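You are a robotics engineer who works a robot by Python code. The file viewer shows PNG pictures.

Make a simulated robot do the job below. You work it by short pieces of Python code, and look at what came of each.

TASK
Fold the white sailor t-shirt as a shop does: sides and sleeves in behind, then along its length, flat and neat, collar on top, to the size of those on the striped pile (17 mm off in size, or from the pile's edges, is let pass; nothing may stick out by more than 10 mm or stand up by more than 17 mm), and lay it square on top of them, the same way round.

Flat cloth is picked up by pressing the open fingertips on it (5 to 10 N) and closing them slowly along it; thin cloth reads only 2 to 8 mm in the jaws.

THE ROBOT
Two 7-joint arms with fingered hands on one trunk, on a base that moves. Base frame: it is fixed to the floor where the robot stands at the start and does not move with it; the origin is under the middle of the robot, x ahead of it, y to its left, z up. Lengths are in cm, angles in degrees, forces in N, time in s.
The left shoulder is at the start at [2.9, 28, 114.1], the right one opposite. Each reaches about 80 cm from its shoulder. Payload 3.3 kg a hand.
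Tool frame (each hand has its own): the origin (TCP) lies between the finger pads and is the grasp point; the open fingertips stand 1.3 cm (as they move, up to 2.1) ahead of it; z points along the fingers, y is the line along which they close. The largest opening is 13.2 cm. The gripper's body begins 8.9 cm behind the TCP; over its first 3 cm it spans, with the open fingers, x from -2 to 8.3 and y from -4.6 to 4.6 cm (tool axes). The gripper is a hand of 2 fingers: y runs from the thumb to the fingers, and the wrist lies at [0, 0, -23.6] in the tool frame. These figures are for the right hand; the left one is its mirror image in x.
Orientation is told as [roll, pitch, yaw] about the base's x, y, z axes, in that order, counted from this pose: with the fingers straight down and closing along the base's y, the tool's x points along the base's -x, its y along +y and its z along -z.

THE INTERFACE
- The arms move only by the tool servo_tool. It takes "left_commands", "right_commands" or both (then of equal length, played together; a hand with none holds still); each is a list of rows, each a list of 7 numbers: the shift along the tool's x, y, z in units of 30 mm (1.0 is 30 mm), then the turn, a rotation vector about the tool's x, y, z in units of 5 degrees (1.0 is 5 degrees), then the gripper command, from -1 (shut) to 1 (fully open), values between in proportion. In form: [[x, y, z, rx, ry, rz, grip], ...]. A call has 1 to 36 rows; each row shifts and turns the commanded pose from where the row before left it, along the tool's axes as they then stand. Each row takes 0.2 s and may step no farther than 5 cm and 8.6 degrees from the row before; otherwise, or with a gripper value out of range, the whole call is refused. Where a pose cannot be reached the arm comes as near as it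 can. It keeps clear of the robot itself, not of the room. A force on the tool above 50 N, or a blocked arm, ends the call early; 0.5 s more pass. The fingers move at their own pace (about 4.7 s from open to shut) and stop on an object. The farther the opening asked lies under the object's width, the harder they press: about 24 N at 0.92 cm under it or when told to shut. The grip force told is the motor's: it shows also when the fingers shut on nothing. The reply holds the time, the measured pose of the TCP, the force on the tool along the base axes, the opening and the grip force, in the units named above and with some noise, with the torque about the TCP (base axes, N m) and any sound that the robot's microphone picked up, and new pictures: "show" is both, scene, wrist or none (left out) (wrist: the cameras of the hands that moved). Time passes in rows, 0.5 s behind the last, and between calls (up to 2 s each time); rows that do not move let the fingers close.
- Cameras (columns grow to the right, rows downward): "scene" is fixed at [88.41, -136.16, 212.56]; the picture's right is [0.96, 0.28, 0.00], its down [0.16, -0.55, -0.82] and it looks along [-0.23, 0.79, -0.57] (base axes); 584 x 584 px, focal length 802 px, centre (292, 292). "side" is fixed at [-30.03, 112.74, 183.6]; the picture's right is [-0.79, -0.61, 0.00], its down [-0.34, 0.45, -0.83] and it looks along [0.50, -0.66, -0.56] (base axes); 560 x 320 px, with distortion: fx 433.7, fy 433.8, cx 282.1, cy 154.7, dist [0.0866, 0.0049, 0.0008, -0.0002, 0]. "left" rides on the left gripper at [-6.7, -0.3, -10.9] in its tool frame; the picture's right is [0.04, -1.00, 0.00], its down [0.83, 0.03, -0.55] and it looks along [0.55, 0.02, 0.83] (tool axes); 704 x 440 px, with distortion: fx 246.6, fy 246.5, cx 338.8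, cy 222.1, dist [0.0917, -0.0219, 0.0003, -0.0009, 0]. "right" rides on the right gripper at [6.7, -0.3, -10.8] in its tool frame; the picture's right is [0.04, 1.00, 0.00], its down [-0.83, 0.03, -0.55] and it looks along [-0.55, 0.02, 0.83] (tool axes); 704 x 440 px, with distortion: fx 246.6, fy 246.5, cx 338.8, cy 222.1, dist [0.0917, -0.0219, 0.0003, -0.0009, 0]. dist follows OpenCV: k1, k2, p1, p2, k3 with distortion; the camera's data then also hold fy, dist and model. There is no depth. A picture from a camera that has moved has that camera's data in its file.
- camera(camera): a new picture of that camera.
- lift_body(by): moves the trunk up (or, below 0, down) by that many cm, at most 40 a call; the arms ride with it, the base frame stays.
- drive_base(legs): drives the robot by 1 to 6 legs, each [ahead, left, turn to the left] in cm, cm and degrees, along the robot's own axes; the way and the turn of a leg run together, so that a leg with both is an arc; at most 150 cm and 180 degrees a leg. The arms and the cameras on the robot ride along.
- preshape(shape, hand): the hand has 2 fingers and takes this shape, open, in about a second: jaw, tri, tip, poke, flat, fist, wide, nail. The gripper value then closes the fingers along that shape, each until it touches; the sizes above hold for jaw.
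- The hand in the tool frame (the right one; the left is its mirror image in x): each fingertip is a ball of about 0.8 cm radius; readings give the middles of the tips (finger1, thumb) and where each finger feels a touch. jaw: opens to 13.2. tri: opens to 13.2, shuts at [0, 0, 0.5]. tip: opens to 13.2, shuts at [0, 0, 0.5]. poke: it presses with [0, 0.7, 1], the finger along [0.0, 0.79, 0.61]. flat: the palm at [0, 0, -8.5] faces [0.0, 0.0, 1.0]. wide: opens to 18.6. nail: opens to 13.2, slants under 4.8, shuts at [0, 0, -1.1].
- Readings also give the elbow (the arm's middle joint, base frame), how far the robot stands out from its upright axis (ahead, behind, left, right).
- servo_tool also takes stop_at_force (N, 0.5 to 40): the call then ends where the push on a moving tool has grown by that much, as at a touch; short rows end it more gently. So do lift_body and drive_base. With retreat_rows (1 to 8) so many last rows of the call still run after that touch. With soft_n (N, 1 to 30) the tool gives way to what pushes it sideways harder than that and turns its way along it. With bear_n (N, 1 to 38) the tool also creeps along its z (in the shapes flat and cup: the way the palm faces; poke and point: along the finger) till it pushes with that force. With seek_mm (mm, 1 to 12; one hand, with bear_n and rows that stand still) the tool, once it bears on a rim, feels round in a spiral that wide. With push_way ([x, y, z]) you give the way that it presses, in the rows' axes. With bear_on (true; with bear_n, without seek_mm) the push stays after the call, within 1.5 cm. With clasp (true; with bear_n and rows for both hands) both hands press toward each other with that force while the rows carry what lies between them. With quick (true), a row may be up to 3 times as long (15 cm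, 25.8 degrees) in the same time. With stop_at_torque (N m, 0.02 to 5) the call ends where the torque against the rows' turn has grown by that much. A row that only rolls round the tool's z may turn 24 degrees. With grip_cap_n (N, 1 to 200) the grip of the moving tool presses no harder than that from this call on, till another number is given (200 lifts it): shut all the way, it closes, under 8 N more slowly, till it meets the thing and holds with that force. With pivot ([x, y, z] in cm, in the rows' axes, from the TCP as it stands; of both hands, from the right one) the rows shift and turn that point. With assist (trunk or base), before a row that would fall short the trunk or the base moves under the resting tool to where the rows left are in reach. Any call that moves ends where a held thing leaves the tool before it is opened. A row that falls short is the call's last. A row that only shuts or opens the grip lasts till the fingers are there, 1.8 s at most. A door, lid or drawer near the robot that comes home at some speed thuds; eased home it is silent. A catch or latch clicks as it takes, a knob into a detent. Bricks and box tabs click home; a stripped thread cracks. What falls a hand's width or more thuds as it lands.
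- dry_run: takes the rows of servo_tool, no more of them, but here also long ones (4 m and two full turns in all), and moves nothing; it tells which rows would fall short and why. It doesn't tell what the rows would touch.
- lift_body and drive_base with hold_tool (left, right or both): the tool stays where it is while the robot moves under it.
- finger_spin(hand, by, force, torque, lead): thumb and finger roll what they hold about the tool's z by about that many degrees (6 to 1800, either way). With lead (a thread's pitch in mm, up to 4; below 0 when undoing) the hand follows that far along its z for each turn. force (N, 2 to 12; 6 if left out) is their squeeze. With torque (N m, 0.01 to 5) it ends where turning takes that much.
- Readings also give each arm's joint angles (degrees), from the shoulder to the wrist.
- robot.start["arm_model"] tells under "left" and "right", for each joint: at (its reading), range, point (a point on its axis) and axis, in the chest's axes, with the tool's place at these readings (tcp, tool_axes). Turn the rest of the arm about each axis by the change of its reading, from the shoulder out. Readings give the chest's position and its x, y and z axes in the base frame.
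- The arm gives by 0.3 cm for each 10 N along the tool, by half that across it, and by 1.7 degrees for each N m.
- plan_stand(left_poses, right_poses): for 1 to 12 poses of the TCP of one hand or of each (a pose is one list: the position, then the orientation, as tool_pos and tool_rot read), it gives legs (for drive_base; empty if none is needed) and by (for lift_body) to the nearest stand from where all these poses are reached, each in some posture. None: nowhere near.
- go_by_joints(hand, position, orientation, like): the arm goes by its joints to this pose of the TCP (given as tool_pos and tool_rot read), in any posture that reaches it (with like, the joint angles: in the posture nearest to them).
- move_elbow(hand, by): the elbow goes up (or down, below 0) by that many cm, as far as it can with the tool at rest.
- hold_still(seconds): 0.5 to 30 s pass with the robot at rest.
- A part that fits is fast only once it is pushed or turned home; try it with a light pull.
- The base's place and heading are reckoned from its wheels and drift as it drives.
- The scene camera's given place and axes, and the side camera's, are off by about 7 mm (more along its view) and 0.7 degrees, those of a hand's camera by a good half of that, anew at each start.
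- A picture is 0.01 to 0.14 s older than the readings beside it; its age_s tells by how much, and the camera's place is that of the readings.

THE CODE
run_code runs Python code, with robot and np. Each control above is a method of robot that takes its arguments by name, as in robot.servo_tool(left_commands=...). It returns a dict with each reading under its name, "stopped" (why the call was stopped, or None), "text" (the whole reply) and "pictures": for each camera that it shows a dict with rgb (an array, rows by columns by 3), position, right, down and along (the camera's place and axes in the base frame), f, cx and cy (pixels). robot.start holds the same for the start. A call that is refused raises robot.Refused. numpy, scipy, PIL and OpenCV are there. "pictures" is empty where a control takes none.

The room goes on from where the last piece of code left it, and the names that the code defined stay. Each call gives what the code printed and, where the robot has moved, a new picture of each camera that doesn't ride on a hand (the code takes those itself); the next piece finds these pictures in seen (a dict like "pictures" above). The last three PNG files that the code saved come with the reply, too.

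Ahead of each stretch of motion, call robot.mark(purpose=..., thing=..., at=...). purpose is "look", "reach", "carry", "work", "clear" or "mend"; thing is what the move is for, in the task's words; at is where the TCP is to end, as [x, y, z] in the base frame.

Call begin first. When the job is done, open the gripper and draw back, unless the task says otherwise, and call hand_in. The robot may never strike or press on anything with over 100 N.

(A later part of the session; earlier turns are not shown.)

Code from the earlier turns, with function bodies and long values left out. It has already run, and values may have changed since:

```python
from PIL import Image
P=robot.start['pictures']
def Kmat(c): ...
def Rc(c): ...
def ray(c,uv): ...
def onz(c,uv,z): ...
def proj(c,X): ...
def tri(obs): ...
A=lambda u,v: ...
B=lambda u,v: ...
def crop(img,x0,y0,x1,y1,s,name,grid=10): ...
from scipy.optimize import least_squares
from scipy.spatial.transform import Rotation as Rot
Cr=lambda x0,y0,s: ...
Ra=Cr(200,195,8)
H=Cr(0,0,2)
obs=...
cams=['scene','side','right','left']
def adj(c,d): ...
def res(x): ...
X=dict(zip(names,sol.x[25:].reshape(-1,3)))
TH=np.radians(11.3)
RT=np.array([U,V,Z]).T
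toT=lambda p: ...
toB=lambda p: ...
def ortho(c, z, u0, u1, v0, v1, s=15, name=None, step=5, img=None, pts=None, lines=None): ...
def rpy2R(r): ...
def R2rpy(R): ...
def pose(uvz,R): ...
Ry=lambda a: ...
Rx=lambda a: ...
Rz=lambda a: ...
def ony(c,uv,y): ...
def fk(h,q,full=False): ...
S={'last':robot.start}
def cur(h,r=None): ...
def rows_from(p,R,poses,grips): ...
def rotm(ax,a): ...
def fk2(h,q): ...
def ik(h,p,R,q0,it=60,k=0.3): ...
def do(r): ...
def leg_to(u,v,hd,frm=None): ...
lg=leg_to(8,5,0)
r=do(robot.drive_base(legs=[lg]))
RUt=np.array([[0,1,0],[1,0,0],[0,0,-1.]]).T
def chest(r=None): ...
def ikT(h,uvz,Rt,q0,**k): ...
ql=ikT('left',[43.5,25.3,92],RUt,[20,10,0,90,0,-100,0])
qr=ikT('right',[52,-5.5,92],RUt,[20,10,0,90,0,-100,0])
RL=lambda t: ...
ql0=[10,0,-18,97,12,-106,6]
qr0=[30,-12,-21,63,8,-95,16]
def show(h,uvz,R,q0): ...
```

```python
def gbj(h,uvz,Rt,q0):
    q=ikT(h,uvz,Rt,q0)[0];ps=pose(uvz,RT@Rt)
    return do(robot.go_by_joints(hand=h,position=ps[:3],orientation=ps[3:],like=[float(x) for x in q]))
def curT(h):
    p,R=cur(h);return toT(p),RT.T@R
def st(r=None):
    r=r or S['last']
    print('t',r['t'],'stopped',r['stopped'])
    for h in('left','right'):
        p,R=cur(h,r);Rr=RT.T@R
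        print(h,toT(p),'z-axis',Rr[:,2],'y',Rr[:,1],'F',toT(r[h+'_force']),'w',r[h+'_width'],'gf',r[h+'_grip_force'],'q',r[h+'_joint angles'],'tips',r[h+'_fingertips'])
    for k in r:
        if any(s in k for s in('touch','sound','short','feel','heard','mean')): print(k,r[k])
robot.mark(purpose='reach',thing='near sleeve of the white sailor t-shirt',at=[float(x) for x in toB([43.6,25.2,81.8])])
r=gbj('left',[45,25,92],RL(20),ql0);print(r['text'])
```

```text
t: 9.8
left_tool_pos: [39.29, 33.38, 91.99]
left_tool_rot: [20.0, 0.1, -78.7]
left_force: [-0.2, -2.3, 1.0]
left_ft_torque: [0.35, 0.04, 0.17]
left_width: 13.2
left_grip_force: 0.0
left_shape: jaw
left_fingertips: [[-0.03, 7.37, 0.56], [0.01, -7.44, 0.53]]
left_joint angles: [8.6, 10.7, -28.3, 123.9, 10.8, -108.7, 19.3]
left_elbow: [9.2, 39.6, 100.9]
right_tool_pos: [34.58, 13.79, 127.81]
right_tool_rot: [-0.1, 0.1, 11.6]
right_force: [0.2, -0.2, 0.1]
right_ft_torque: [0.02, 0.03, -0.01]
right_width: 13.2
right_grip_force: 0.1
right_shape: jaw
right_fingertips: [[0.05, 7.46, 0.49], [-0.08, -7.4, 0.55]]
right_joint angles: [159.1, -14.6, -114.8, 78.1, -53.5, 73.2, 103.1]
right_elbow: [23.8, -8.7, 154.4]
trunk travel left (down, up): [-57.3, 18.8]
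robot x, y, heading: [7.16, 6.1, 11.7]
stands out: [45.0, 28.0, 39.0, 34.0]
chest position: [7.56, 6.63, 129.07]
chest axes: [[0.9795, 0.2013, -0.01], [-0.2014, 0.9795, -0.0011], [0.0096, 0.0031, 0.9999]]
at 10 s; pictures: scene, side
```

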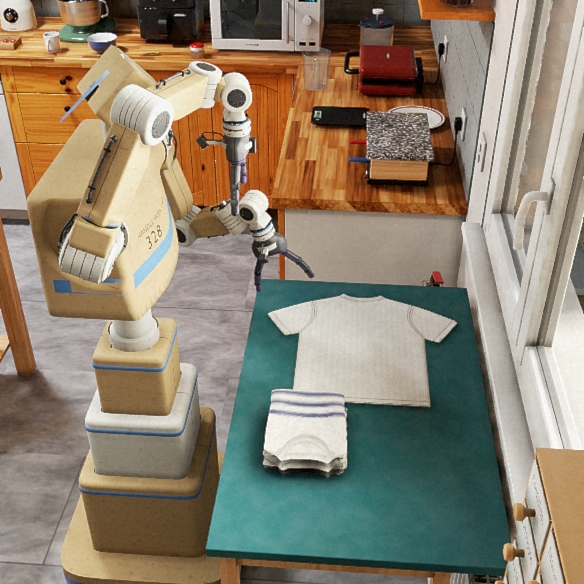

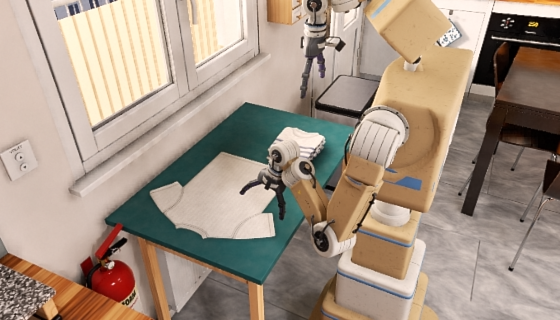

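```python
def cam(n):
    return robot.camera(camera=n)['pictures'][n]
PR1=cam('right')
show('right',[52,-4,97],RL(22),qr0)
robot.mark(purpose='reach',thing='near hem corner of the white sailor t-shirt',at=[float(x) for x in toB([52.3,-5.7,81.8])])
r=gbj('right',[52,-4,97],RL(22),qr0);st()
PL2=cam('left');PR2=cam('right')
Image.fromarray(PL2['rgb']).resize((1408,880),Image.LANCZOS).save('a.png')
Image.fromarray(PR2['rgb']).resize((1408,880),Image.LANCZOS).save('b.png')
Image.fromarray(PR1['rgb']).resize((1408,880),Image.LANCZOS).save('c.png')
```

```text
right [52, -4, 97] [  31   -1  -42  103   13 -111   30] 0.0 4.1 elbow [ 27.05 -20.57 105.11] wrist [ 43.14  -4.01 118.91]
t 14.9 stopped None
left [44.99 24.95 92.04] z-axis [ 0.34  0.   -0.94] y [ 0.94 -0.    0.34] F [-1.12 -2.02  1.3 ] w 13.2 gf 0.0 q [8.5, 10.8, -28.5, 124.2, 10.8, -108.7, 19.5] tips [[-0.03, 7.37, 0.56], [0.01, -7.44, 0.53]]
right [52.   -4.05 97.04] z-axis [ 0.37  0.   -0.93] y [ 0.93 -0.    0.37] F [-0.39  0.08  0.1 ] w 13.2 gf 0.1 q [30.8, -0.7, -42.3, 104.3, 14.2, -111.6, 29.4] tips [[0.05, 7.46, 0.49], [-0.08, -7.4, 0.55]]
at 15 s; pictures: scene, side, a.png, b.png, c.png
```

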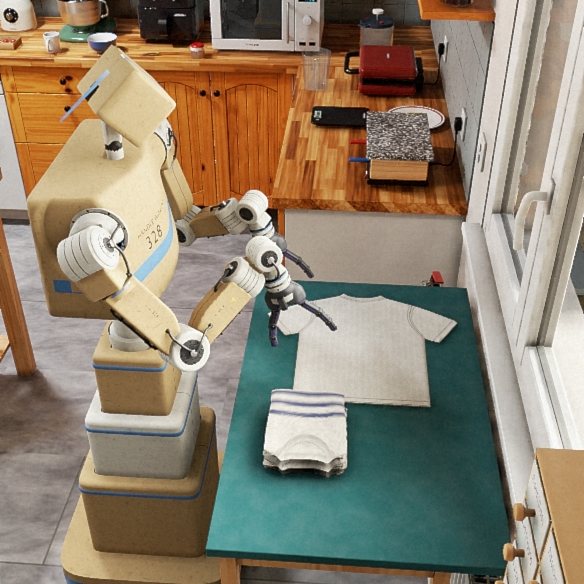

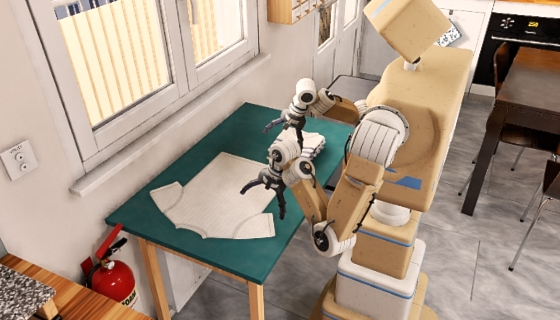

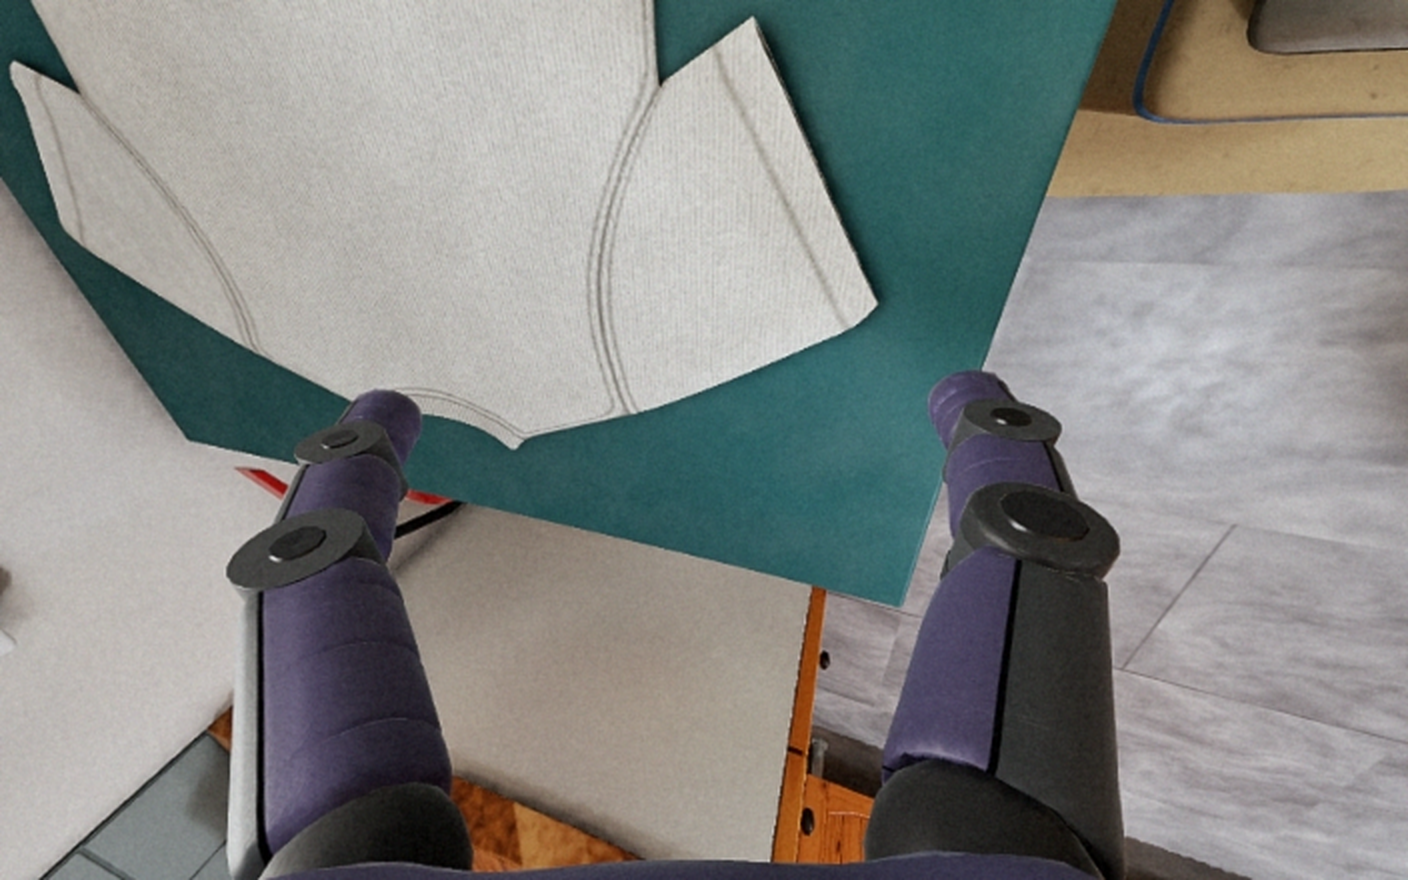

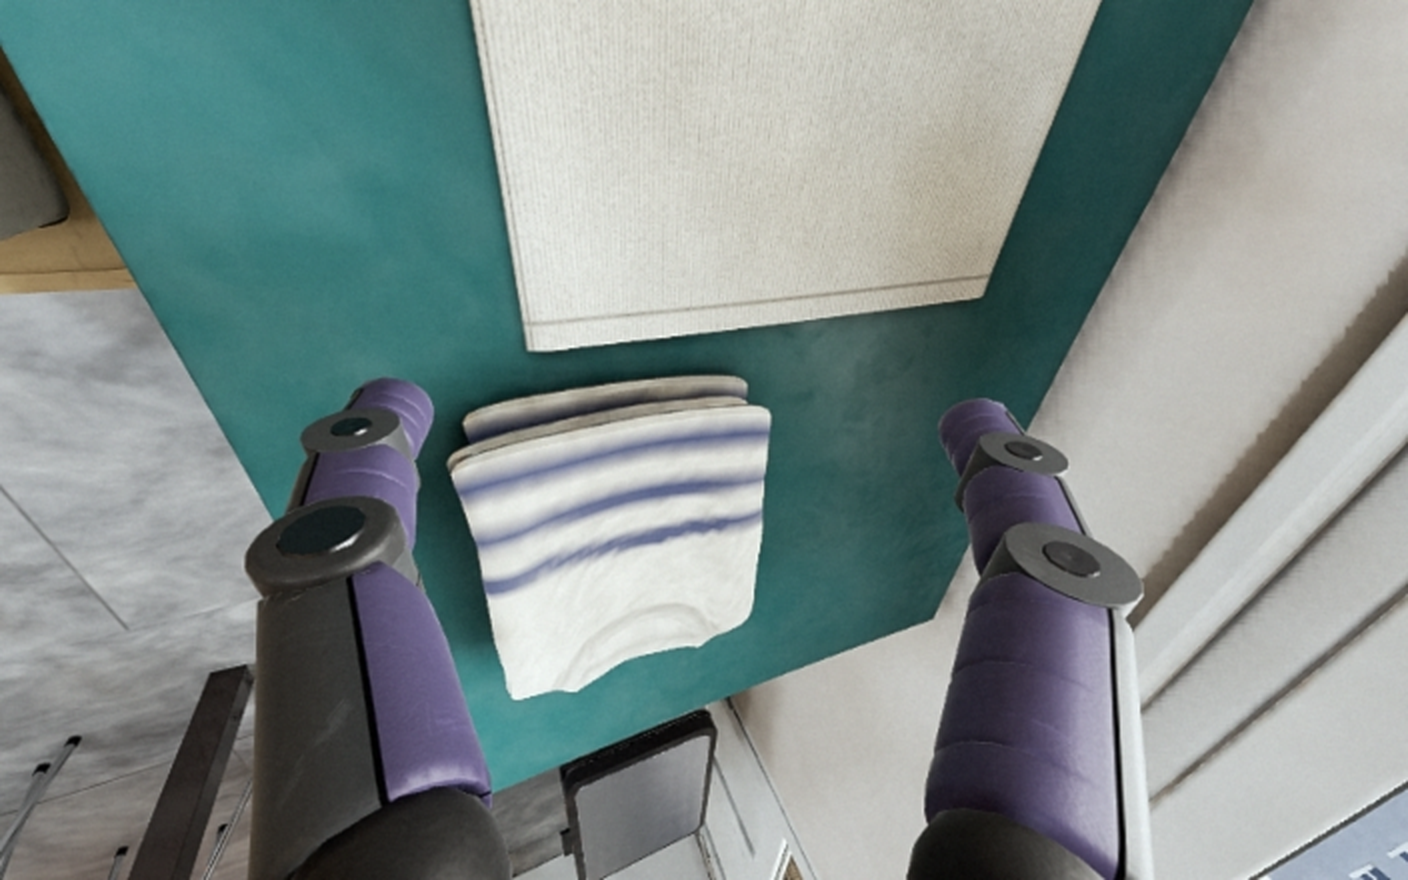

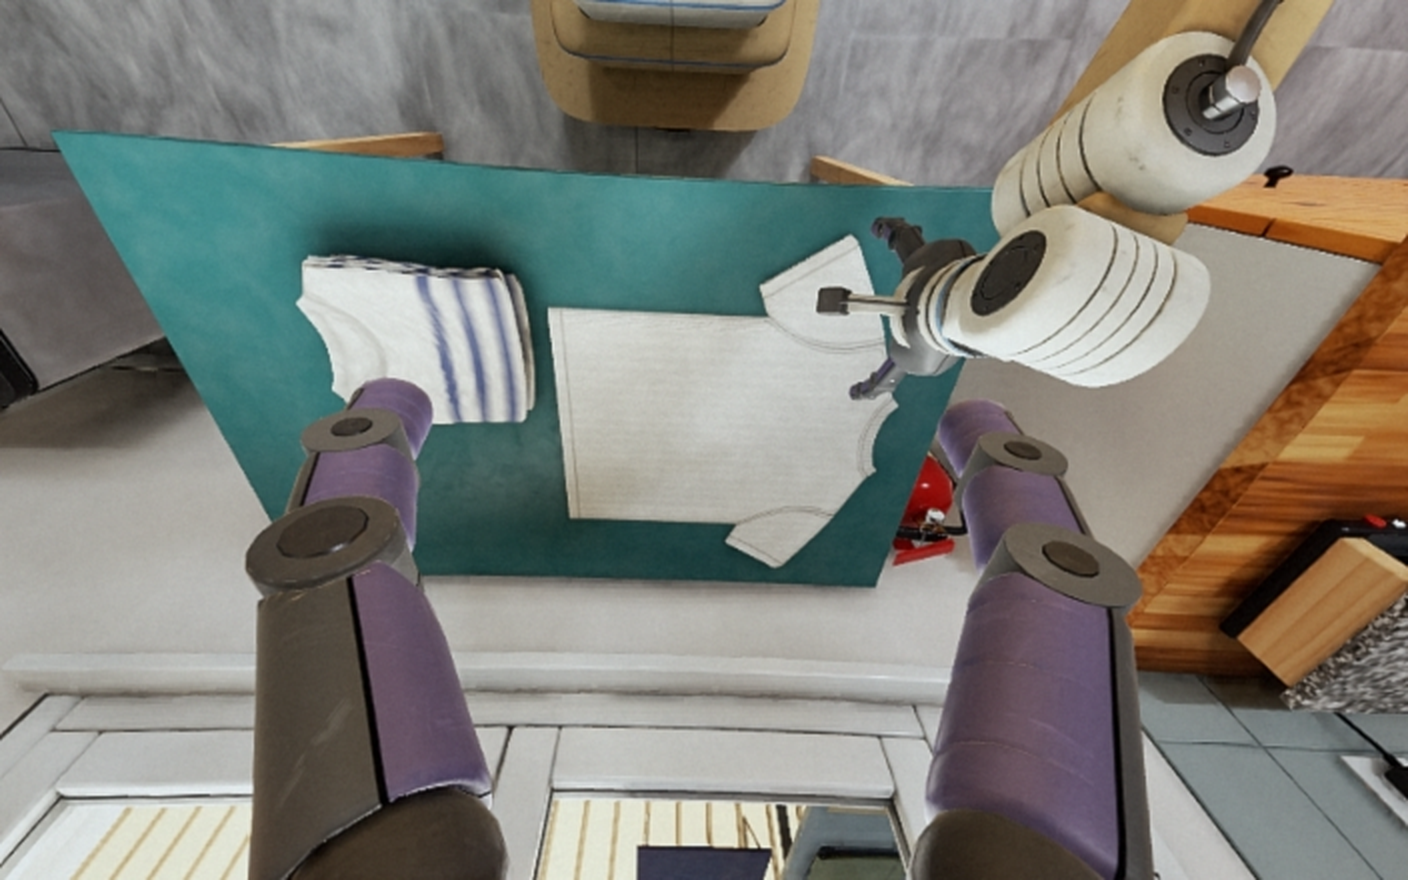

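```python
PICS={'scene':(P['scene'],'scene',0),'side':(P['side'],'side',0),'right':(P['right'],'right',0),'left':(P['left'],'left',0),
      'R1':(PR1,'right',1),'R2':(PR2,'right',1),'L2':(PL2,'left',1)}
def add(pic,d):
    for n,uv in d.items(): obs.setdefault(n,{})[pic]=uv
add('L2',{'t_farleft':H(189,440),'t_nearleft':H(902,607),'slv near top':H(878,302),'slv near bot':H(753,16),'pit near':H(661,85),'neck near':H(515,450),'pit far':H(80,94),'slv far bot':H(12,60),'slv far top':H(63,226)})
add('R2',{'hem near':H(527,352),'hem far':H(984,296),'t_farright':H(934,619),'p stripe3 near':H(486,589),'p stripe3 far':H(760,517),'p stripe2 near':H(475,545),'p stripe2 far':H(765,482),'p neck near':H(576,692),'p neck far':H(697,647),'p sh near':H(514,699)})
add('R1',{'t_nearright':H(52,131),'t_farleft':H(876,587),'hem near':H(548,307),'hem far':H(569,517),'slv near top':H(851,234),'slv near bot':H(759,287),'slv far bot':H(724,541),'slv far top':H(776,568),'pit near':H(768,316),'neck far':H(876,471),'neck near':H(899,405),'p neck near':H(296,302),'p stripe3 near':H(423,276),'p stripe2 near':H(461,279),'p stripe2 far':H(486,421),'p stripe3 far':H(452,422)})
add('right',{'hem near':Ra(1081,217)})
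add('scene',{'t_farright':None});del obs['t_farright']
def corr(c,d,drift=None):
    # d: mount error in the camera's own axes; drift: (dx,dy,dth) about (30,10)
    c=dict(c);R=Rc(c)
    pos=np.array(c['position'])+R.T@d[:3];R=(R.T@Rot.from_rotvec(np.radians(d[3:])).as_matrix()).T
    if drift is not None:
        Q=Rz(drift[2]);o=np.array([50,10,0.]);pos=Q@(pos-o)+o+[drift[0],drift[1],0];R=R@Q.T
    c['position']=pos;c['right'],c['down'],c['along']=R
    return c
def BA(nst,verbose=True,ztab=None):
    global MD,DR,X,ZT,CC
    names=[n for n in obs if len(obs[n])>=2]
    X0=np.array([tri([(PICS[c][0],uv) for c,uv in obs[n].items()])[0] for n in names])
    byp={k:[(i,obs[n][k]) for i,n in enumerate(names) if k in obs[n]] for k in PICS}
    n0=25+3*nst
    def unpack(x):
        md=dict(zip(cams,x[:24].reshape(4,6)));dr=np.vstack([np.zeros(3),x[25:n0].reshape(-1,3)])
        return md,dr,x[24],x[n0:].reshape(-1,3)
    def res(x):
        md,dr,zt,Xs=unpack(x);r=[]
        for k,(c,cn,s) in PICS.items():
            if not byp[k]: continue
            cc=corr(c,md[cn],dr[s]);idx=[i for i,_ in byp[k]]
            w=np.array([1.5 if names[i].startswith('p ') else 0.6 for i in idx])[:,None]
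            r+=list(((proj(cc,Xs[idx])-np.array([uv for _,uv in byp[k]]))/w).ravel())
        for n,p in zip(names,Xs):
            if n.startswith('t_'): r.append((p[2]-zt)/0.05)
            elif not n.startswith('p '): r.append((p[2]-zt-0.5)/0.2)
        for i,cn in enumerate(cams):
            s=1 if i<2 else .55
            r+=list(md[cn][:3]/(0.6*s))+list(md[cn][3:]/(0.5*s))
        r+=list((np.diff(dr,axis=0)/0.5).ravel())
        if ztab: r.append((zt-ztab)/0.05)
        return np.array(r)
    sol=least_squares(res,np.r_[np.zeros(24),80.2,np.zeros(3*nst),X0.ravel()],loss='soft_l1')
    MD,DR,ZT,Xs=unpack(sol.x);X=dict(zip(names,Xs))
    CC={k:corr(c,MD[cn],DR[s]) for k,(c,cn,s) in PICS.items()}
    print('cost',sol.cost,'ZT',ZT,'\nDR',DR);[print(k,v) for k,v in MD.items()]
    if verbose:
        for n in names: print(n,toT(X[n]),{c:round(float(np.linalg.norm(proj(CC[c],X[n])[0]-uv)),1) for c,uv in obs[n].items()})
BA(1)
```

```text
cost 24.992115094577947 ZT 80.05028433350785 
DR [[ 0.    0.    0.  ]
 [-0.01 -0.12 -0.18]]
scene [ 0.   -0.02 -0.9  -0.3   0.57  0.15]
side [-0.23 -0.12  0.25 -0.4   0.    0.31]
right [-0.35 -0.05  0.13 -0.11  0.06  0.09]
left [-0.08  0.3   0.01 -0.03  0.71 -0.31]
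t_farleft [96.58 42.79 80.06] {'scene': 0.1, 'side': 0.3, 'L2': 0.1, 'R1': 0.6}
t_nearleft [35.99 42.91 80.04] {'scene': 0.2, 'side': 0.7, 'right': 0.2, 'left': 0.2, 'L2': 0.3}
t_nearright [ 35.99 -52.63  80.05] {'scene': 0.1, 'side': 0.4, 'right': 0.1, 'R1': 0.3}
hem far [82.81 -8.57 80.58] {'scene': 0.4, 'side': 0.5, 'right': 0.1, 'R2': 0.5, 'R1': 0.5}
slv far top [92.26 24.83 80.67] {'scene': 1.1, 'side': 1.1, 'L2': 1.2, 'R1': 0.9}
slv far bot [86.68 16.09 80.69] {'scene': 0.4, 'side': 0.5, 'right': 0.1, 'L2': 0.1, 'R1': 0.6}
slv near top [40.35 25.22 80.47] {'scene': 0.3, 'side': 0.3, 'right': 0.7, 'left': 0.2, 'L2': 0.8, 'R1': 0.2}
slv near bot [46.09 16.14 80.54] {'scene': 0.4, 'side': 0.3, 'right': 0.3, 'L2': 0.1, 'R1': 0.5}
neck near [60.88 36.52 80.53] {'scene': 0.3, 'side': 0.3, 'right': 0.2, 'L2': 0.1, 'R1': 0.2}
neck far [71.72 36.45 80.54] {'scene': 0.0, 'side': 0.1, 'R1': 0.1}
pit far [83.02 17.66 80.46] {'scene': 0.2, 'side': 0.4, 'right': 0.5, 'L2': 0.3}
pit near [49.52 17.74 80.42] {'scene': 0.3, 'side': 1.2, 'right': 0.7, 'L2': 0.4, 'R1': 0.4}
p neck near [ 49.25 -33.13  85.36] {'scene': 0.5, 'right': 0.3, 'R2': 0.5, 'R1': 0.6}
p neck far [ 59.   -33.04  85.35] {'scene': 0.0, 'right': 0.1, 'R2': 0.1}
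p sh near [ 45.31 -30.62  85.85] {'scene': 0.4, 'right': 0.3, 'R2': 0.2}
p stripe3 near [ 45.27 -19.26  86.33] {'scene': 0.2, 'right': 0.7, 'R2': 0.5, 'R1': 0.6}
p stripe3 far [ 62.19 -19.28  86.59] {'scene': 0.8, 'right': 0.5, 'R2': 0.7, 'R1': 2.6}
p stripe2 near [ 45.31 -15.95  86.39] {'scene': 0.5, 'right': 0.3, 'R2': 0.5, 'R1': 2.6}
p stripe2 far [ 62.02 -16.12  86.6 ] {'scene': 0.6, 'right': 0.7, 'R2': 1.0, 'R1': 1.0}
hem near [49.57 -8.52 80.58] {'R2': 0.2, 'R1': 0.3, 'right': 0.2}
at 15 s; pictures: none, as the robot has not moved
```

```python
from scipy.interpolate import PchipInterpolator
from scipy.spatial.transform import Slerp
G={'left':1.0,'right':1.0}
gw=lambda w:float(np.clip(w/6.6-1,-1,1))
def traj(h,wps,n,ease=True):
    # wps: list of (s, uvz, Rtable, grip) with s in (0,1]; starts at the measured pose
    p0,R0_=curT(h)
    s=[0]+[w[0] for w in wps];Pp=np.array([p0]+[np.array(w[1],float) for w in wps])
    rv=np.array([np.zeros(3)]+[Rot.from_matrix(w[2]@R0_.T).as_rotvec() for w in wps])
    gs=[G[h]]+[w[3] for w in wps]
    t=np.arange(1,n+1)/n
    tt=t-np.sin(2*np.pi*t)/(2*np.pi)*0.6 if ease else t
    pp=PchipInterpolator(s,Pp)(tt);rr=PchipInterpolator(s,rv)(tt);gg=np.interp(t,s,gs)
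    poses=[(p,Rot.from_rotvec(r).as_matrix()@R0_) for p,r in zip(pp,rr)]
    return rows_from(p0,R0_,poses,gg)
def servo(L=None,Rr=None,dry=False,**k):
    a={}
    if L is not None:a['left_commands']=L
    if Rr is not None:a['right_commands']=Rr
    if dry:
        r=robot.dry_run(**a);print(r['text']);return r
    r=do(robot.servo_tool(**a,**k))
    if L is not None:G['left']=L[-1][6]
    if Rr is not None:G['right']=Rr[-1][6]
    st(r);return r
def hc(h,save=None):
    c=corr(cam(h),MD[h])
    if save: Image.fromarray(c['rgb']).resize((1408,880),Image.LANCZOS).save(save)
    return c
L=traj('left',[(1,[43.6,25.1,84.2],RL(2),gw(3))],20)
Rr=traj('right',[(1,[52.25,-6.1,84.2],RL(2),gw(3))],20)
servo(L,Rr,dry=True)
robot.mark(purpose='reach',thing='near sleeve and hem corner of the white sailor t-shirt',at=[float(x) for x in toB([43.6,25.1,81.8])])
r=servo(L,Rr)
cl=hc('left','a.png');cr=hc('right','b.png')
```

```text
right hand would fall short: row 16, 17, 18, 19 (row 16: the arm would meet the robot's body; short by 0.5 cm and 1.0 degrees; another posture of the arm reaches the last pose; with assist the robot looks for a place from which the rows are in reach)
left fingertips at the last pose, as now bent (base frame): [[45.1, 34.6, 83.9], [30.6, 31.7, 83.4]]
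right fingertips at the last pose, as now bent (base frame): [[59.8, 5.8, 84.0], [45.3, 2.8, 83.4]]
t 19.6 stopped None
left [43.75 25.1  85.04] z-axis [ 0.07 -0.   -1.  ] y [1.   0.   0.07] F [-0.86 -1.77  2.4 ] w 5.04 gf 0.1 q [9.4, 2.5, -21.1, 105.6, 12.9, -109.6, 8.3] tips [[0.03, 3.33, 0.52], [-0.01, -3.4, 0.53]]
right [52.3 -5.8 86.1] z-axis [ 0.09 -0.   -1.  ] y [1.   0.01 0.09] F [-0.12 -0.08 -0.1 ] w 5.04 gf 0.1 q [29.2, -8.3, -31.5, 76.4, 26.6, -101.9, 5.9] tips [[-0.02, 3.21, 0.44], [0.0, -3.39, 0.6]]
at 20 s; pictures: scene, side, a.png, b.png
```

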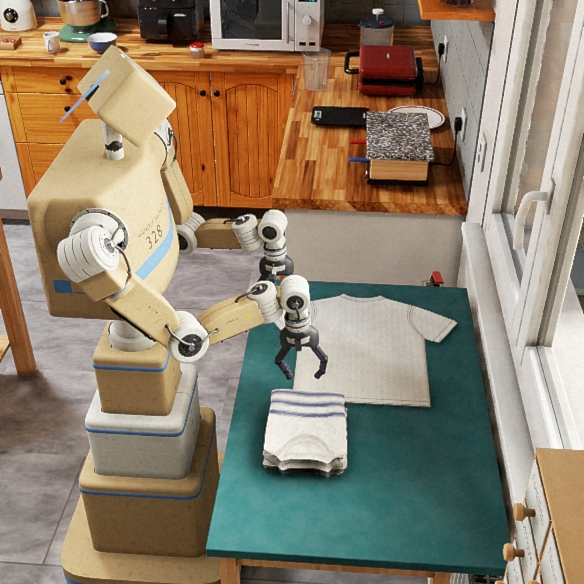

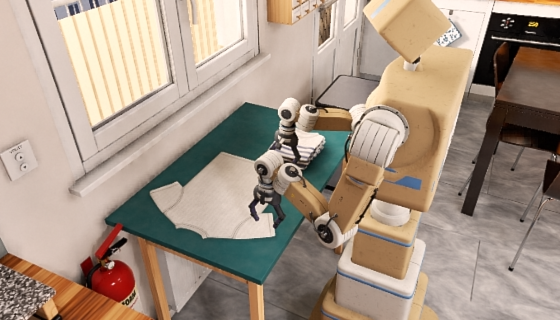

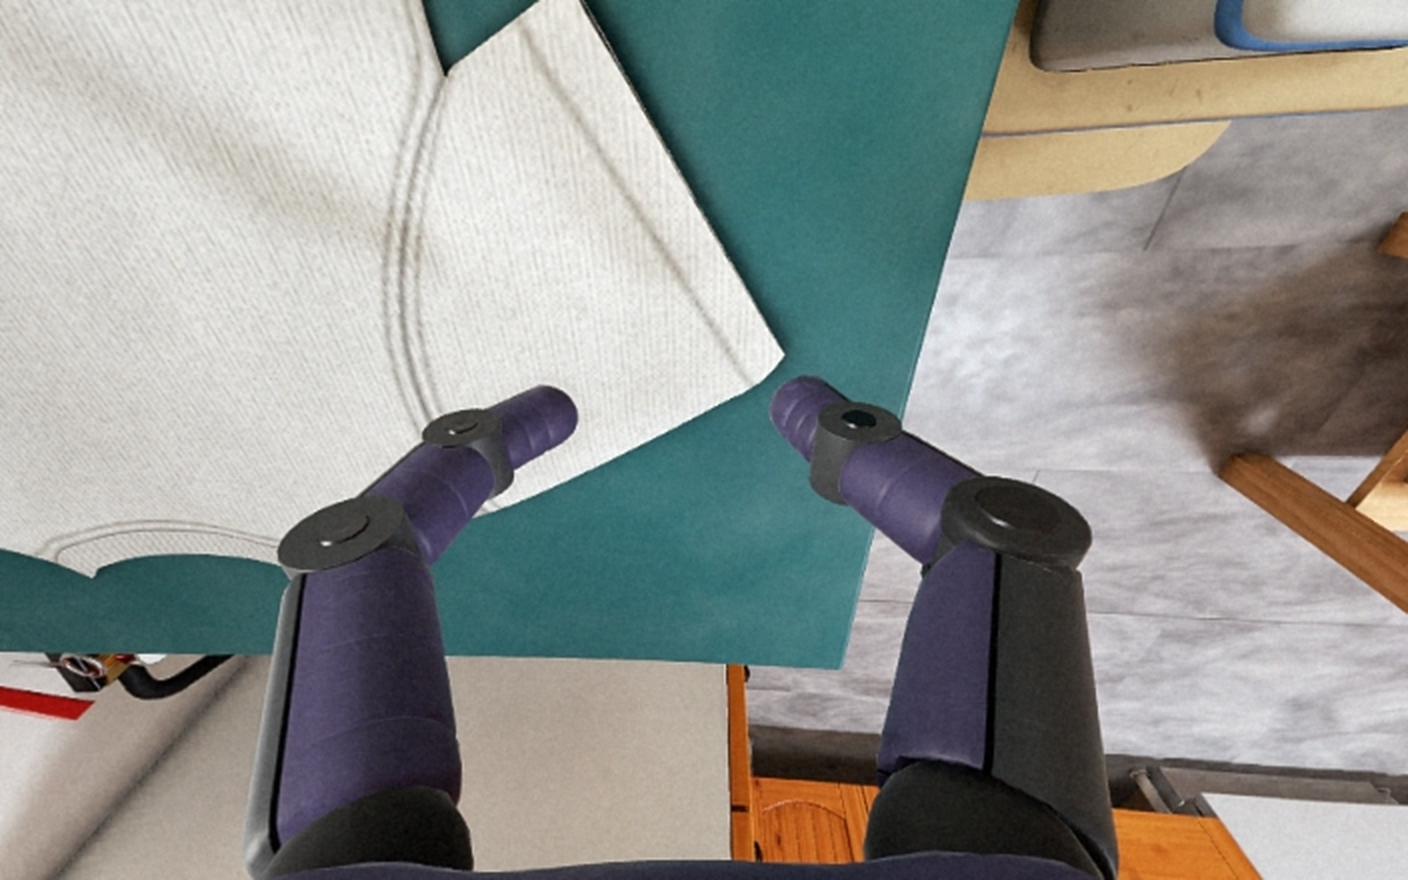

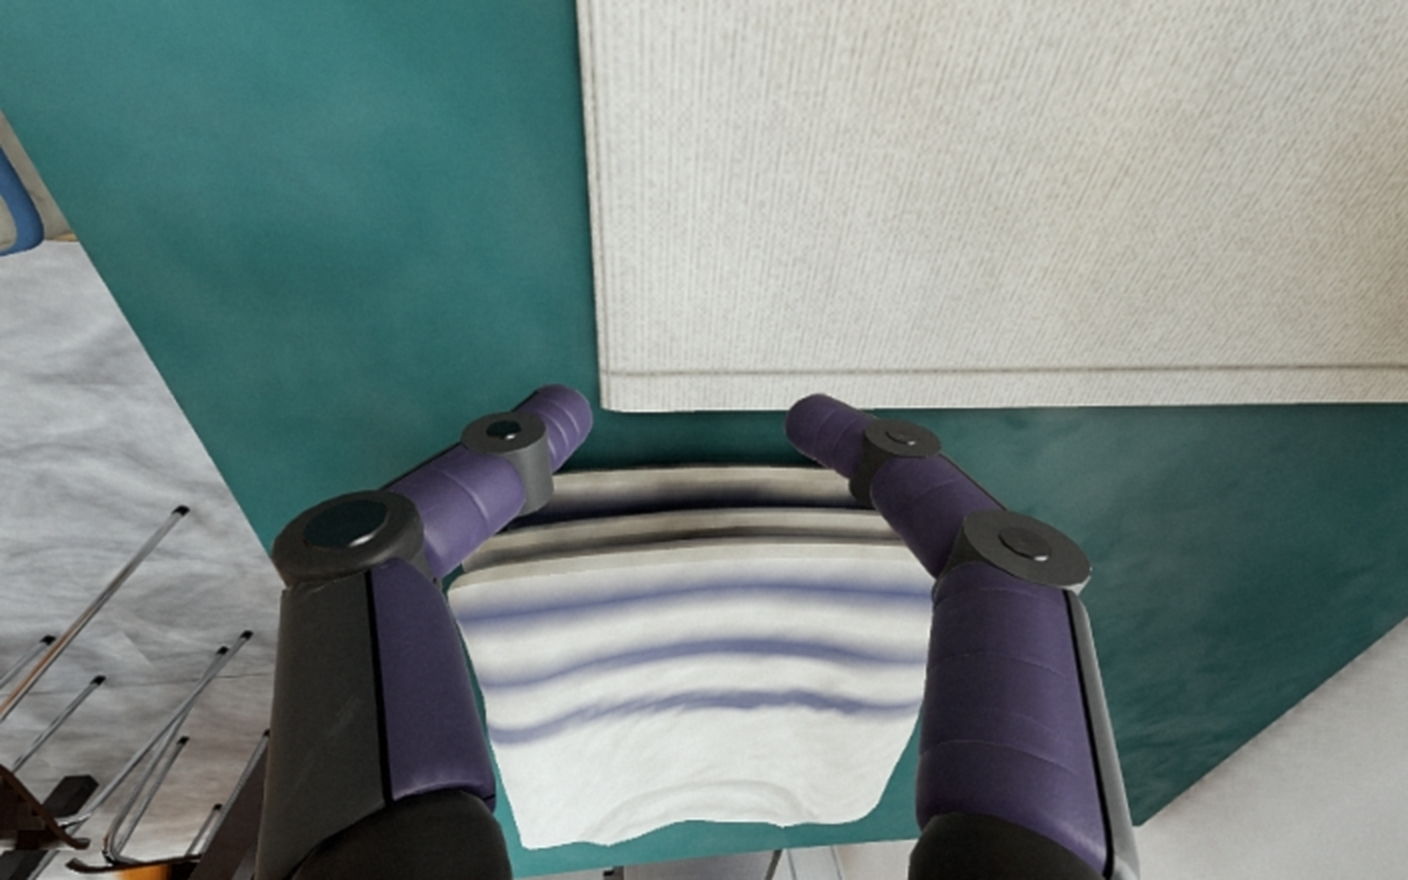

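```python
G['left']=G['right']=gw(5.04)
def family(h,uvz,Rt,q0,steps=range(-40,41,8)):
    cp,cR=chest();p=cR.T@(toB(uvz)-cp);R=cR.T@RT@Rt
    q=ik(h,p,R,q0,k=0)[0]
    for sg in(-1,1):
        qq=q.copy();prev=None
        for i in range(0,25):
            pp,RR,P_,A_=fk2(h,qq);J=np.vstack([np.cross(A_,pp-P_).T,30*A_.T]);n=np.linalg.svd(J)[2][-1]
            if prev is None: n*=np.sign(n[4])*sg
            else: n*=np.sign(n@prev)
            prev=n
            q2,e,m,P_=ik(h,p,R,qq+5*n,it=8,k=0)
            if e>.1:break
            qq=q2
            if i%3==0:print(sg,np.round(qq).astype(int),round(m,1),'elbow',toT(cp+cR@P_[3]))
print(S['last']['right_elbow'],toT(S['last']['right_elbow']),S['last']['text'][-600:])
family('right',[52.25,-6.1,81.8],RL(2),S['last']['right_joint angles'])
for v in(-6.1,):
    Rr=traj('right',[(1,[52.25,v,81.8],RL(2),gw(3))],10);servo(None,Rr,dry=True)
```

```text
[29.3, -11.8, 105.3] [ 26.42 -17.31 105.3 ]  [29.2, -8.3, -31.5, 76.4, 26.6, -101.9, 5.9]
right_elbow: [29.3, -11.8, 105.3]
right hand out of reach, approached as far as the arm can: row 16 (row 16: the arm would meet the robot's body; short by 0.5 cm and 1.0 degrees)
left joints allow a turn about the tool's z of: [140.0, -180.0]
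right joints allow a turn about the tool's z of: [50.0, 0.0]
trunk travel left (down, up): [-57.3, 18.8]
robot x, y, heading: [7.16, 6.1, 11.7]
stands out: [50.0, 28.0, 34.0, 34.0]
chest position: [7.66, 6.57, 129.12]
chest axes: [[0.9795, 0.2013, -0.0106], [-0.2014, 0.9795, -0.0005], [0.0103, 0.0026, 0.9999]]
-1 [ 30 -12 -25  64  21 -94   6] 11.1 elbow [ 26.65 -16.03 105.77]
-1 [ 29 -11 -22  65  10 -94  16] 11.9 elbow [ 26.54 -16.49 105.56]
-1 [ 29 -11 -20  65  -2 -94  25] 12.4 elbow [ 26.61 -16.83 105.51]
-1 [ 30 -10 -18  65 -14 -94  34] 12.7 elbow [ 26.88 -17.1  105.63]
-1 [ 31 -10 -15  63 -25 -93  43] 12.9 elbow [ 27.37 -17.33 105.91]
-1 [ 32 -10 -14  61 -36 -93  53] 13.3 elbow [ 28.08 -17.58 106.38]
-1 [ 35  -9 -13  57 -47 -91  63] 13.8 elbow [ 29.02 -17.89 107.05]
-1 [ 38  -8 -14  53 -56 -89  72] 14.7 elbow [ 30.18 -18.3  107.96]
-1 [ 41  -7 -17  48 -64 -84  82] 16.0 elbow [ 31.48 -18.79 109.12]
1 [ 30 -13 -26  63  29 -93   0] 10.4 elbow [ 26.81 -15.62 106.01]
1 [ 31 -14 -27  60  40 -92  -9] 8.9 elbow [ 27.15 -14.85 106.53]
1 [ 33 -16 -26  56  50 -90 -19] 6.8 elbow [ 27.59 -13.87 107.25]
1 [ 35 -19 -23  52  59 -87 -29] 4.1 elbow [ 28.09 -12.67 108.21]
1 [ 37 -22 -18  47  66 -83 -38] 0.9 elbow [ 28.61 -11.38 109.38]
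right hand would fall short: row 3, 4, 5, 6, 7, 8 (row 3: the arm would meet the robot's body; short by 0.4 cm and 0.0 degrees; another posture of the arm reaches the last pose; with assist the robot looks for a place from which the rows are in reach)
right fingertips at the last pose, as now bent (base frame): [[55.6, 4.9, 81.4], [49.1, 3.6, 81.2]]
at 20 s; pictures: scene, side
```

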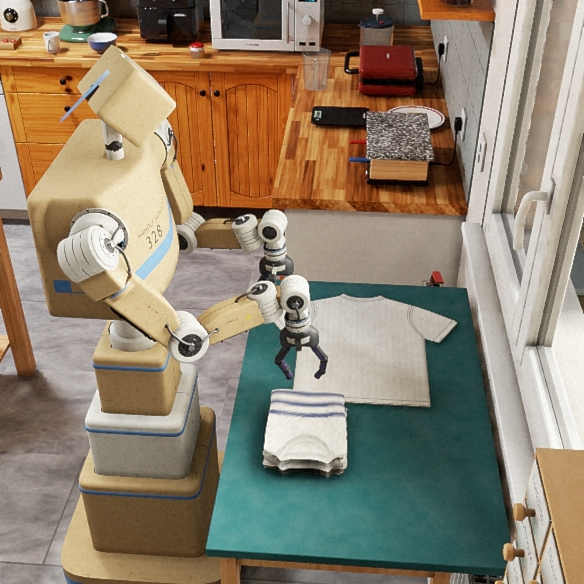

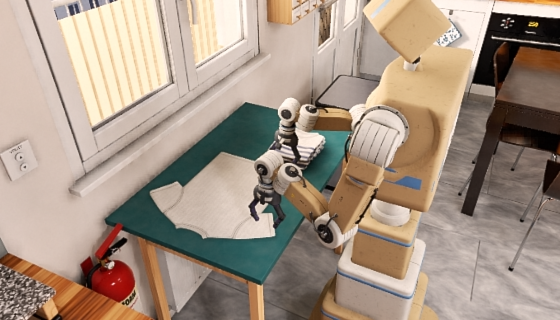

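```python
RS=lambda t,s:Rx(s)@Ry(-t)@RUt
def chain(h,segs):
    # rows for a dry run through waypoints
    p0,R0_=curT(h);return rows_from(p0,R0_,[(np.array(p,float),R) for p,R in segs],[G[h]]*len(segs))
Lw=[([43.6,25.1,81.8],RS(2,0)),([38,26.5,84],RS(2,0)),([30,28,85],RS(8,0)),([34,28,89],RS(18,0)),([41,28,92],RS(22,0)),([47,28,88],RS(12,0)),([54,28,83],RS(0,0)),([58,28,83],RS(0,0))]
Rw=[([52.25,-5.6,81.8],RS(2,13)),([46,-4.2,83],RS(2,13)),([37,-2.6,83],RS(2,18)),([38,-2.6,84],RS(5,18)),([41,-2.6,85],RS(8,18)),([43,-2.6,84],RS(4,18)),([45,-2.6,83],RS(0,18)),([49,-2.6,83],RS(0,18))]
r=servo(chain('left',Lw),chain('right',Rw),dry=True)
for p,R in Rw: show('right',p,R,qr0)
```

```text
right hand would fall short: row 1, 2, 3, 4, 5, 6, 7, 8 (row 1: the arm would meet the robot's body; short by 4.3 cm and 14.0 degrees; another posture of the arm reaches the last pose; with assist the robot looks for a place from which the rows are in reach)
left fingertips at the last pose, as now bent (base frame): [[54.6, 39.5, 82.5], [48.1, 38.2, 82.5]]
right fingertips at the last pose, as now bent (base frame): [[51.7, 7.9, 82.5], [45.2, 6.6, 82.5]]
right [52.25, -5.6, 81.8] [ 25 -15  -2  70  -6 -92  14] 0.0 8.1 elbow [ 24.83 -15.6  104.75] wrist [ 51.42 -10.93 104.81]
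right [46, -4.2, 83] [ 13 -13 -18  89  23 -99  -1] 0.0 10.2 elbow [ 19.58 -15.87 102.31] wrist [ 45.17  -9.53 106.01]
right [37, -2.6, 83] [  -2   -8  -28  107   35 -101   -6] 0.0 14.4 elbow [ 11.79 -17.63 100.47] wrist [ 36.17  -9.91 105.46]
right [38, -2.6, 84] [  -2   -8  -30  109   35 -100   -4] 0.0 15.5 elbow [ 11.88 -18.05 100.4 ] wrist [ 35.94  -9.89 106.39]
right [41, -2.6, 85] [  1  -9 -28 107  34 -98  -4] 0.0 14.2 elbow [ 13.61 -17.47 100.64] wrist [ 37.71  -9.84 107.26]
right [43, -2.6, 84] [   7  -13  -22   98   34 -100  -10] 0.0 10.2 elbow [ 16.38 -15.71 101.49] wrist [ 41.35  -9.9  106.42]
right [45, -2.6, 83] [  13  -16  -15   88   30 -100  -11] 0.0 6.6 elbow [ 19.18 -14.29 102.66] wrist [ 45.    -9.92 105.48]
right [49, -2.6, 83] [ 20 -19  -5  78  12 -96  -1] 0.0 3.9 elbow [ 22.35 -13.42 104.22] wrist [ 49.    -9.92 105.48]
at 20 s; pictures: scene, side
```

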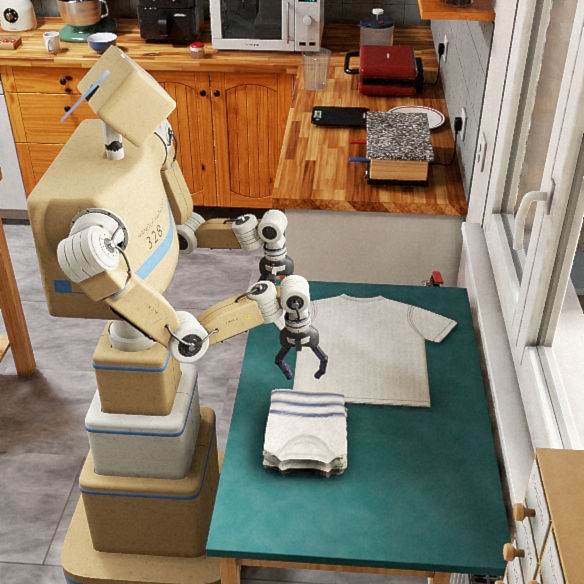

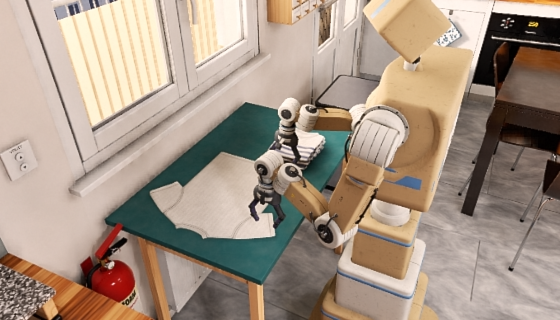

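```python
for s in (0,-8,-15,-22,-30):
    show('right',[52.25,-6.1,81.8],RS(2,s),S['last']['right_joint angles'])
for s in (-8,-15):
    Rw=[([52.25,-6.1,84],RS(2,s)),([52.25,-6.1,81.8],RS(2,s)),([46,-4.7,83],RS(2,s)),([37,-3.1,83],RS(2,s)),([38,-3.1,84],RS(5,s)),([41,-3.1,85],RS(8,s)),([43,-3.1,84],RS(4,s)),([45,-3.1,83],RS(0,s)),([49,-3.1,83],RS(0,s))]
    r=servo(None,chain('right',Rw),dry=True)
for p,R in Rw: show('right',p,R,qr0)
```

```text
right [52.25, -6.1, 81.8] [ 29 -11 -24  65  15 -94  11] 0.0 11.6 elbow [ 26.57 -16.28 105.64] wrist [ 51.42  -6.11 105.42]
right [52.25, -6.1, 81.8] [ 34 -11 -33  58  14 -95  19] 0.0 11.7 elbow [ 28.03 -15.96 106.8 ] wrist [ 51.42  -2.82 105.19]
right [52.25, -6.1, 81.8] [ 38 -13 -39  51   9 -95  28] 0.0 10.3 elbow [ 29.31 -15.01 108.21] wrist [ 51.42   0.   104.62]
right [52.25, -6.1, 81.8] [ 43 -16 -42  39  -2 -94  42] 0.0 7.1 elbow [ 30.74 -13.34 110.38] wrist [ 51.42   2.74 103.71]
right [52.25, -6.1, 81.8] [ 52 -23 -46  12   0 -86  44] 3.96 0.0 elbow [ 32.26  -9.87 114.71] wrist [ 52.24   2.72 101.57]
right hand would fall short: row 1, 2, 3, 8, 9 (row 1: the arm would meet the robot's body; short by 1.7 cm and 7.0 degrees; another posture of the arm reaches the last pose; with assist the robot looks for a place from which the rows are in reach)
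right fingertips at the last pose, as now bent (base frame): [[51.9, 7.1, 82.5], [45.3, 5.8, 82.5]]
right hand would fall short: row 1, 2, 3, 7, 8, 9 (row 1: the arm would meet the robot's body; short by 1.1 cm and 8.0 degrees; the last pose is in reach with the trunk moved by -45.0 cm; with assist the robot looks for a place from which the rows are in reach)
right fingertips at the last pose, as now bent (base frame): [[51.9, 7.1, 82.5], [45.3, 5.8, 82.5]]
right [52.25, -6.1, 84] [  38  -12  -38   56    7 -100   30] 0.0 11.4 elbow [ 29.41 -15.56 108.08] wrist [ 51.42   0.   106.82]
right [52.25, -6.1, 81.8] [ 38 -12 -37  51   1 -95  35] 0.0 10.8 elbow [ 29.45 -15.32 108.21] wrist [ 51.42   0.   104.62]
right [46, -4.7, 83] [  29   -8  -48   72   12 -107   33] 0.0 7.9 elbow [ 25.74 -17.19 104.85] wrist [ 45.17   1.4  105.82]
right [37, -3.1, 83] [  19   -3  -57   90    8 -115   47] 0.0 0.0 elbow [ 21.22 -19.16 102.19] wrist [ 36.17   3.   105.82]
right [38, -3.1, 84] [  20   -2  -59   93    7 -115   49] 0.11 0.0 elbow [ 21.85 -19.62 102.38] wrist [ 35.94   2.98 106.75]
right [41, -3.1, 85] [  24   -2  -58   91    8 -114   47] 0.0 1.5 elbow [ 23.44 -19.51 103.12] wrist [ 37.71   2.95 107.61]
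right [43, -3.1, 84] [  26   -6  -53   81   11 -111   40] 0.0 3.9 elbow [ 24.42 -17.77 103.95] wrist [ 41.35   2.99 106.78]
right [45, -3.1, 83] [  29  -11  -48   69   13 -108   34] 0.0 7.1 elbow [ 25.75 -15.78 105.26] wrist [ 45.     3.01 105.83]
right [49, -3.1, 83] [  35  -15  -41   56    7 -102   34] 0.0 8.5 elbow [ 28.15 -14.04 107.62] wrist [ 49.     3.01 105.83]
at 20 s; pictures: scene, side
```

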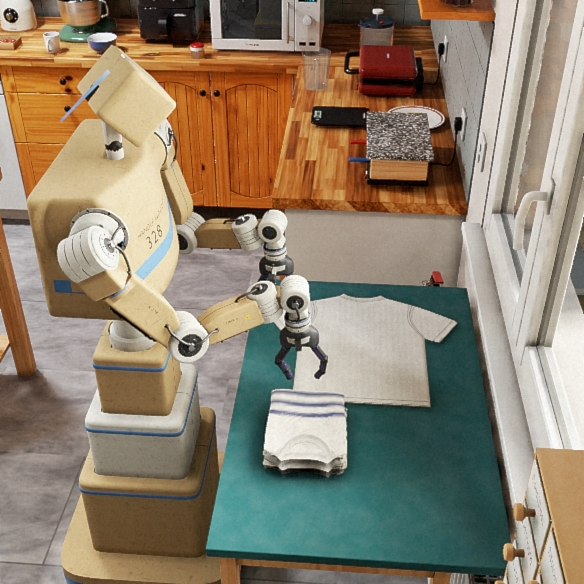

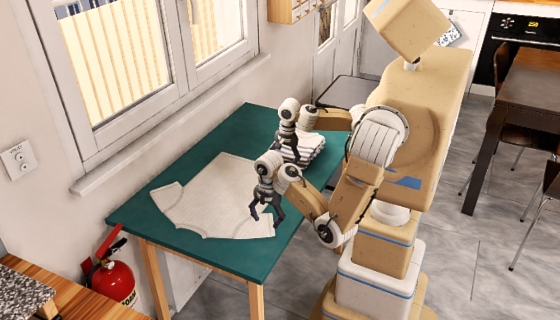

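```python
import re
def short_rows(txt,h):
    m=re.search(h+r' hand would fall short: row ([\d, ]+)\((.*)',txt)
    return ([int(x) for x in m.group(1).replace(' ','').split(',') if x],m.group(2)[:110]) if m else ([],'')
print(toT(S['last']['chest position']))
for u in (28,34,40,46,50,54,58):
    vs=list(np.arange(27,3,-1.0))
    segs=[([u,28,82],RS(0,0))]+[([u,v,82],RS(0,0)) for v in vs]
    r=robot.dry_run(left_commands=chain('left',segs))
    rows,why=short_rows(r['text'],'left')
    vv=[([28]+vs)[i-1] for i in rows]
    print(u,[int(v) for v in vv],why)
    if vv: show('left',[u,vv[0]+.5,82],RS(0,0),ql0)
```

```text
[  8.8    4.94 129.12]
28 [] 
34 [6, 5, 4] row 23: the arm would meet the robot's body; short by 0.9 cm and 0.0 degrees; the last pose is in reach with t
left [34, np.float64(6.5), 82] [  11   -7  -54   93   16 -106   39] 0.0 9.5 elbow [ 17.09  26.91 101.37] wrist [ 33.99   6.5  105.64]
40 [10, 9, 8, 7, 6, 5, 4] row 19: the arm would meet the robot's body; short by 0.8 cm and 0.0 degrees; the last pose is in reach with t
left [40, np.float64(10.5), 82] [  15   -7  -43   88   17 -104   26] 0.0 10.7 elbow [ 19.33  27.15 101.96] wrist [ 39.99  10.49 105.64]
46 [15, 14, 13, 12, 11, 10, 9, 8, 7, 6, 5, 4] row 14: the arm would meet the robot's body; short by 0.6 cm and 0.0 degrees; the last pose is in reach with t
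left [46, np.float64(15.5), 82] [  20   -8  -30   81   17 -102   15] 0.0 13.0 elbow [ 22.16  27.52 102.99] wrist [ 46.    15.49 105.64]
50 [18, 17, 16, 15, 14, 13, 12, 11, 10, 9, 8, 7, 6, 5, 4] row 11: the arm would meet the robot's body; short by 0.9 cm and 0.0 degrees; the last pose is in reach with t
left [50, np.float64(18.5), 82] [ 25  -8 -22  73  13 -99  10] 0.0 14.6 elbow [ 24.72  27.59 104.29] wrist [ 50.    18.5  105.64]
54 [15, 10, 9, 8, 7, 6, 5, 4] row 14: the arm would meet the robot's body; short by 1.0 cm and 0.0 degrees; no clear posture reaches the las
left [54, np.float64(15.5), 82] [ 36 -13 -17  53  -4 -91  25] 0.0 10.1 elbow [ 29.03  25.58 107.91] wrist [ 53.99  15.49 105.64]
58 [15, 14, 13, 12, 11, 10, 9, 8, 7, 6, 5, 4] row 14: the arm would meet the robot's body; short by 0.6 cm and 0.0 degrees; no clear posture reaches the las
left [58, np.float64(15.5), 82] [ 54 -14 -14  22 -13 -76  32] 0.0 8.5 elbow [ 34.52  24.97 114.76] wrist [ 57.99  15.5  105.64]
at 20 s; pictures: scene, side
```

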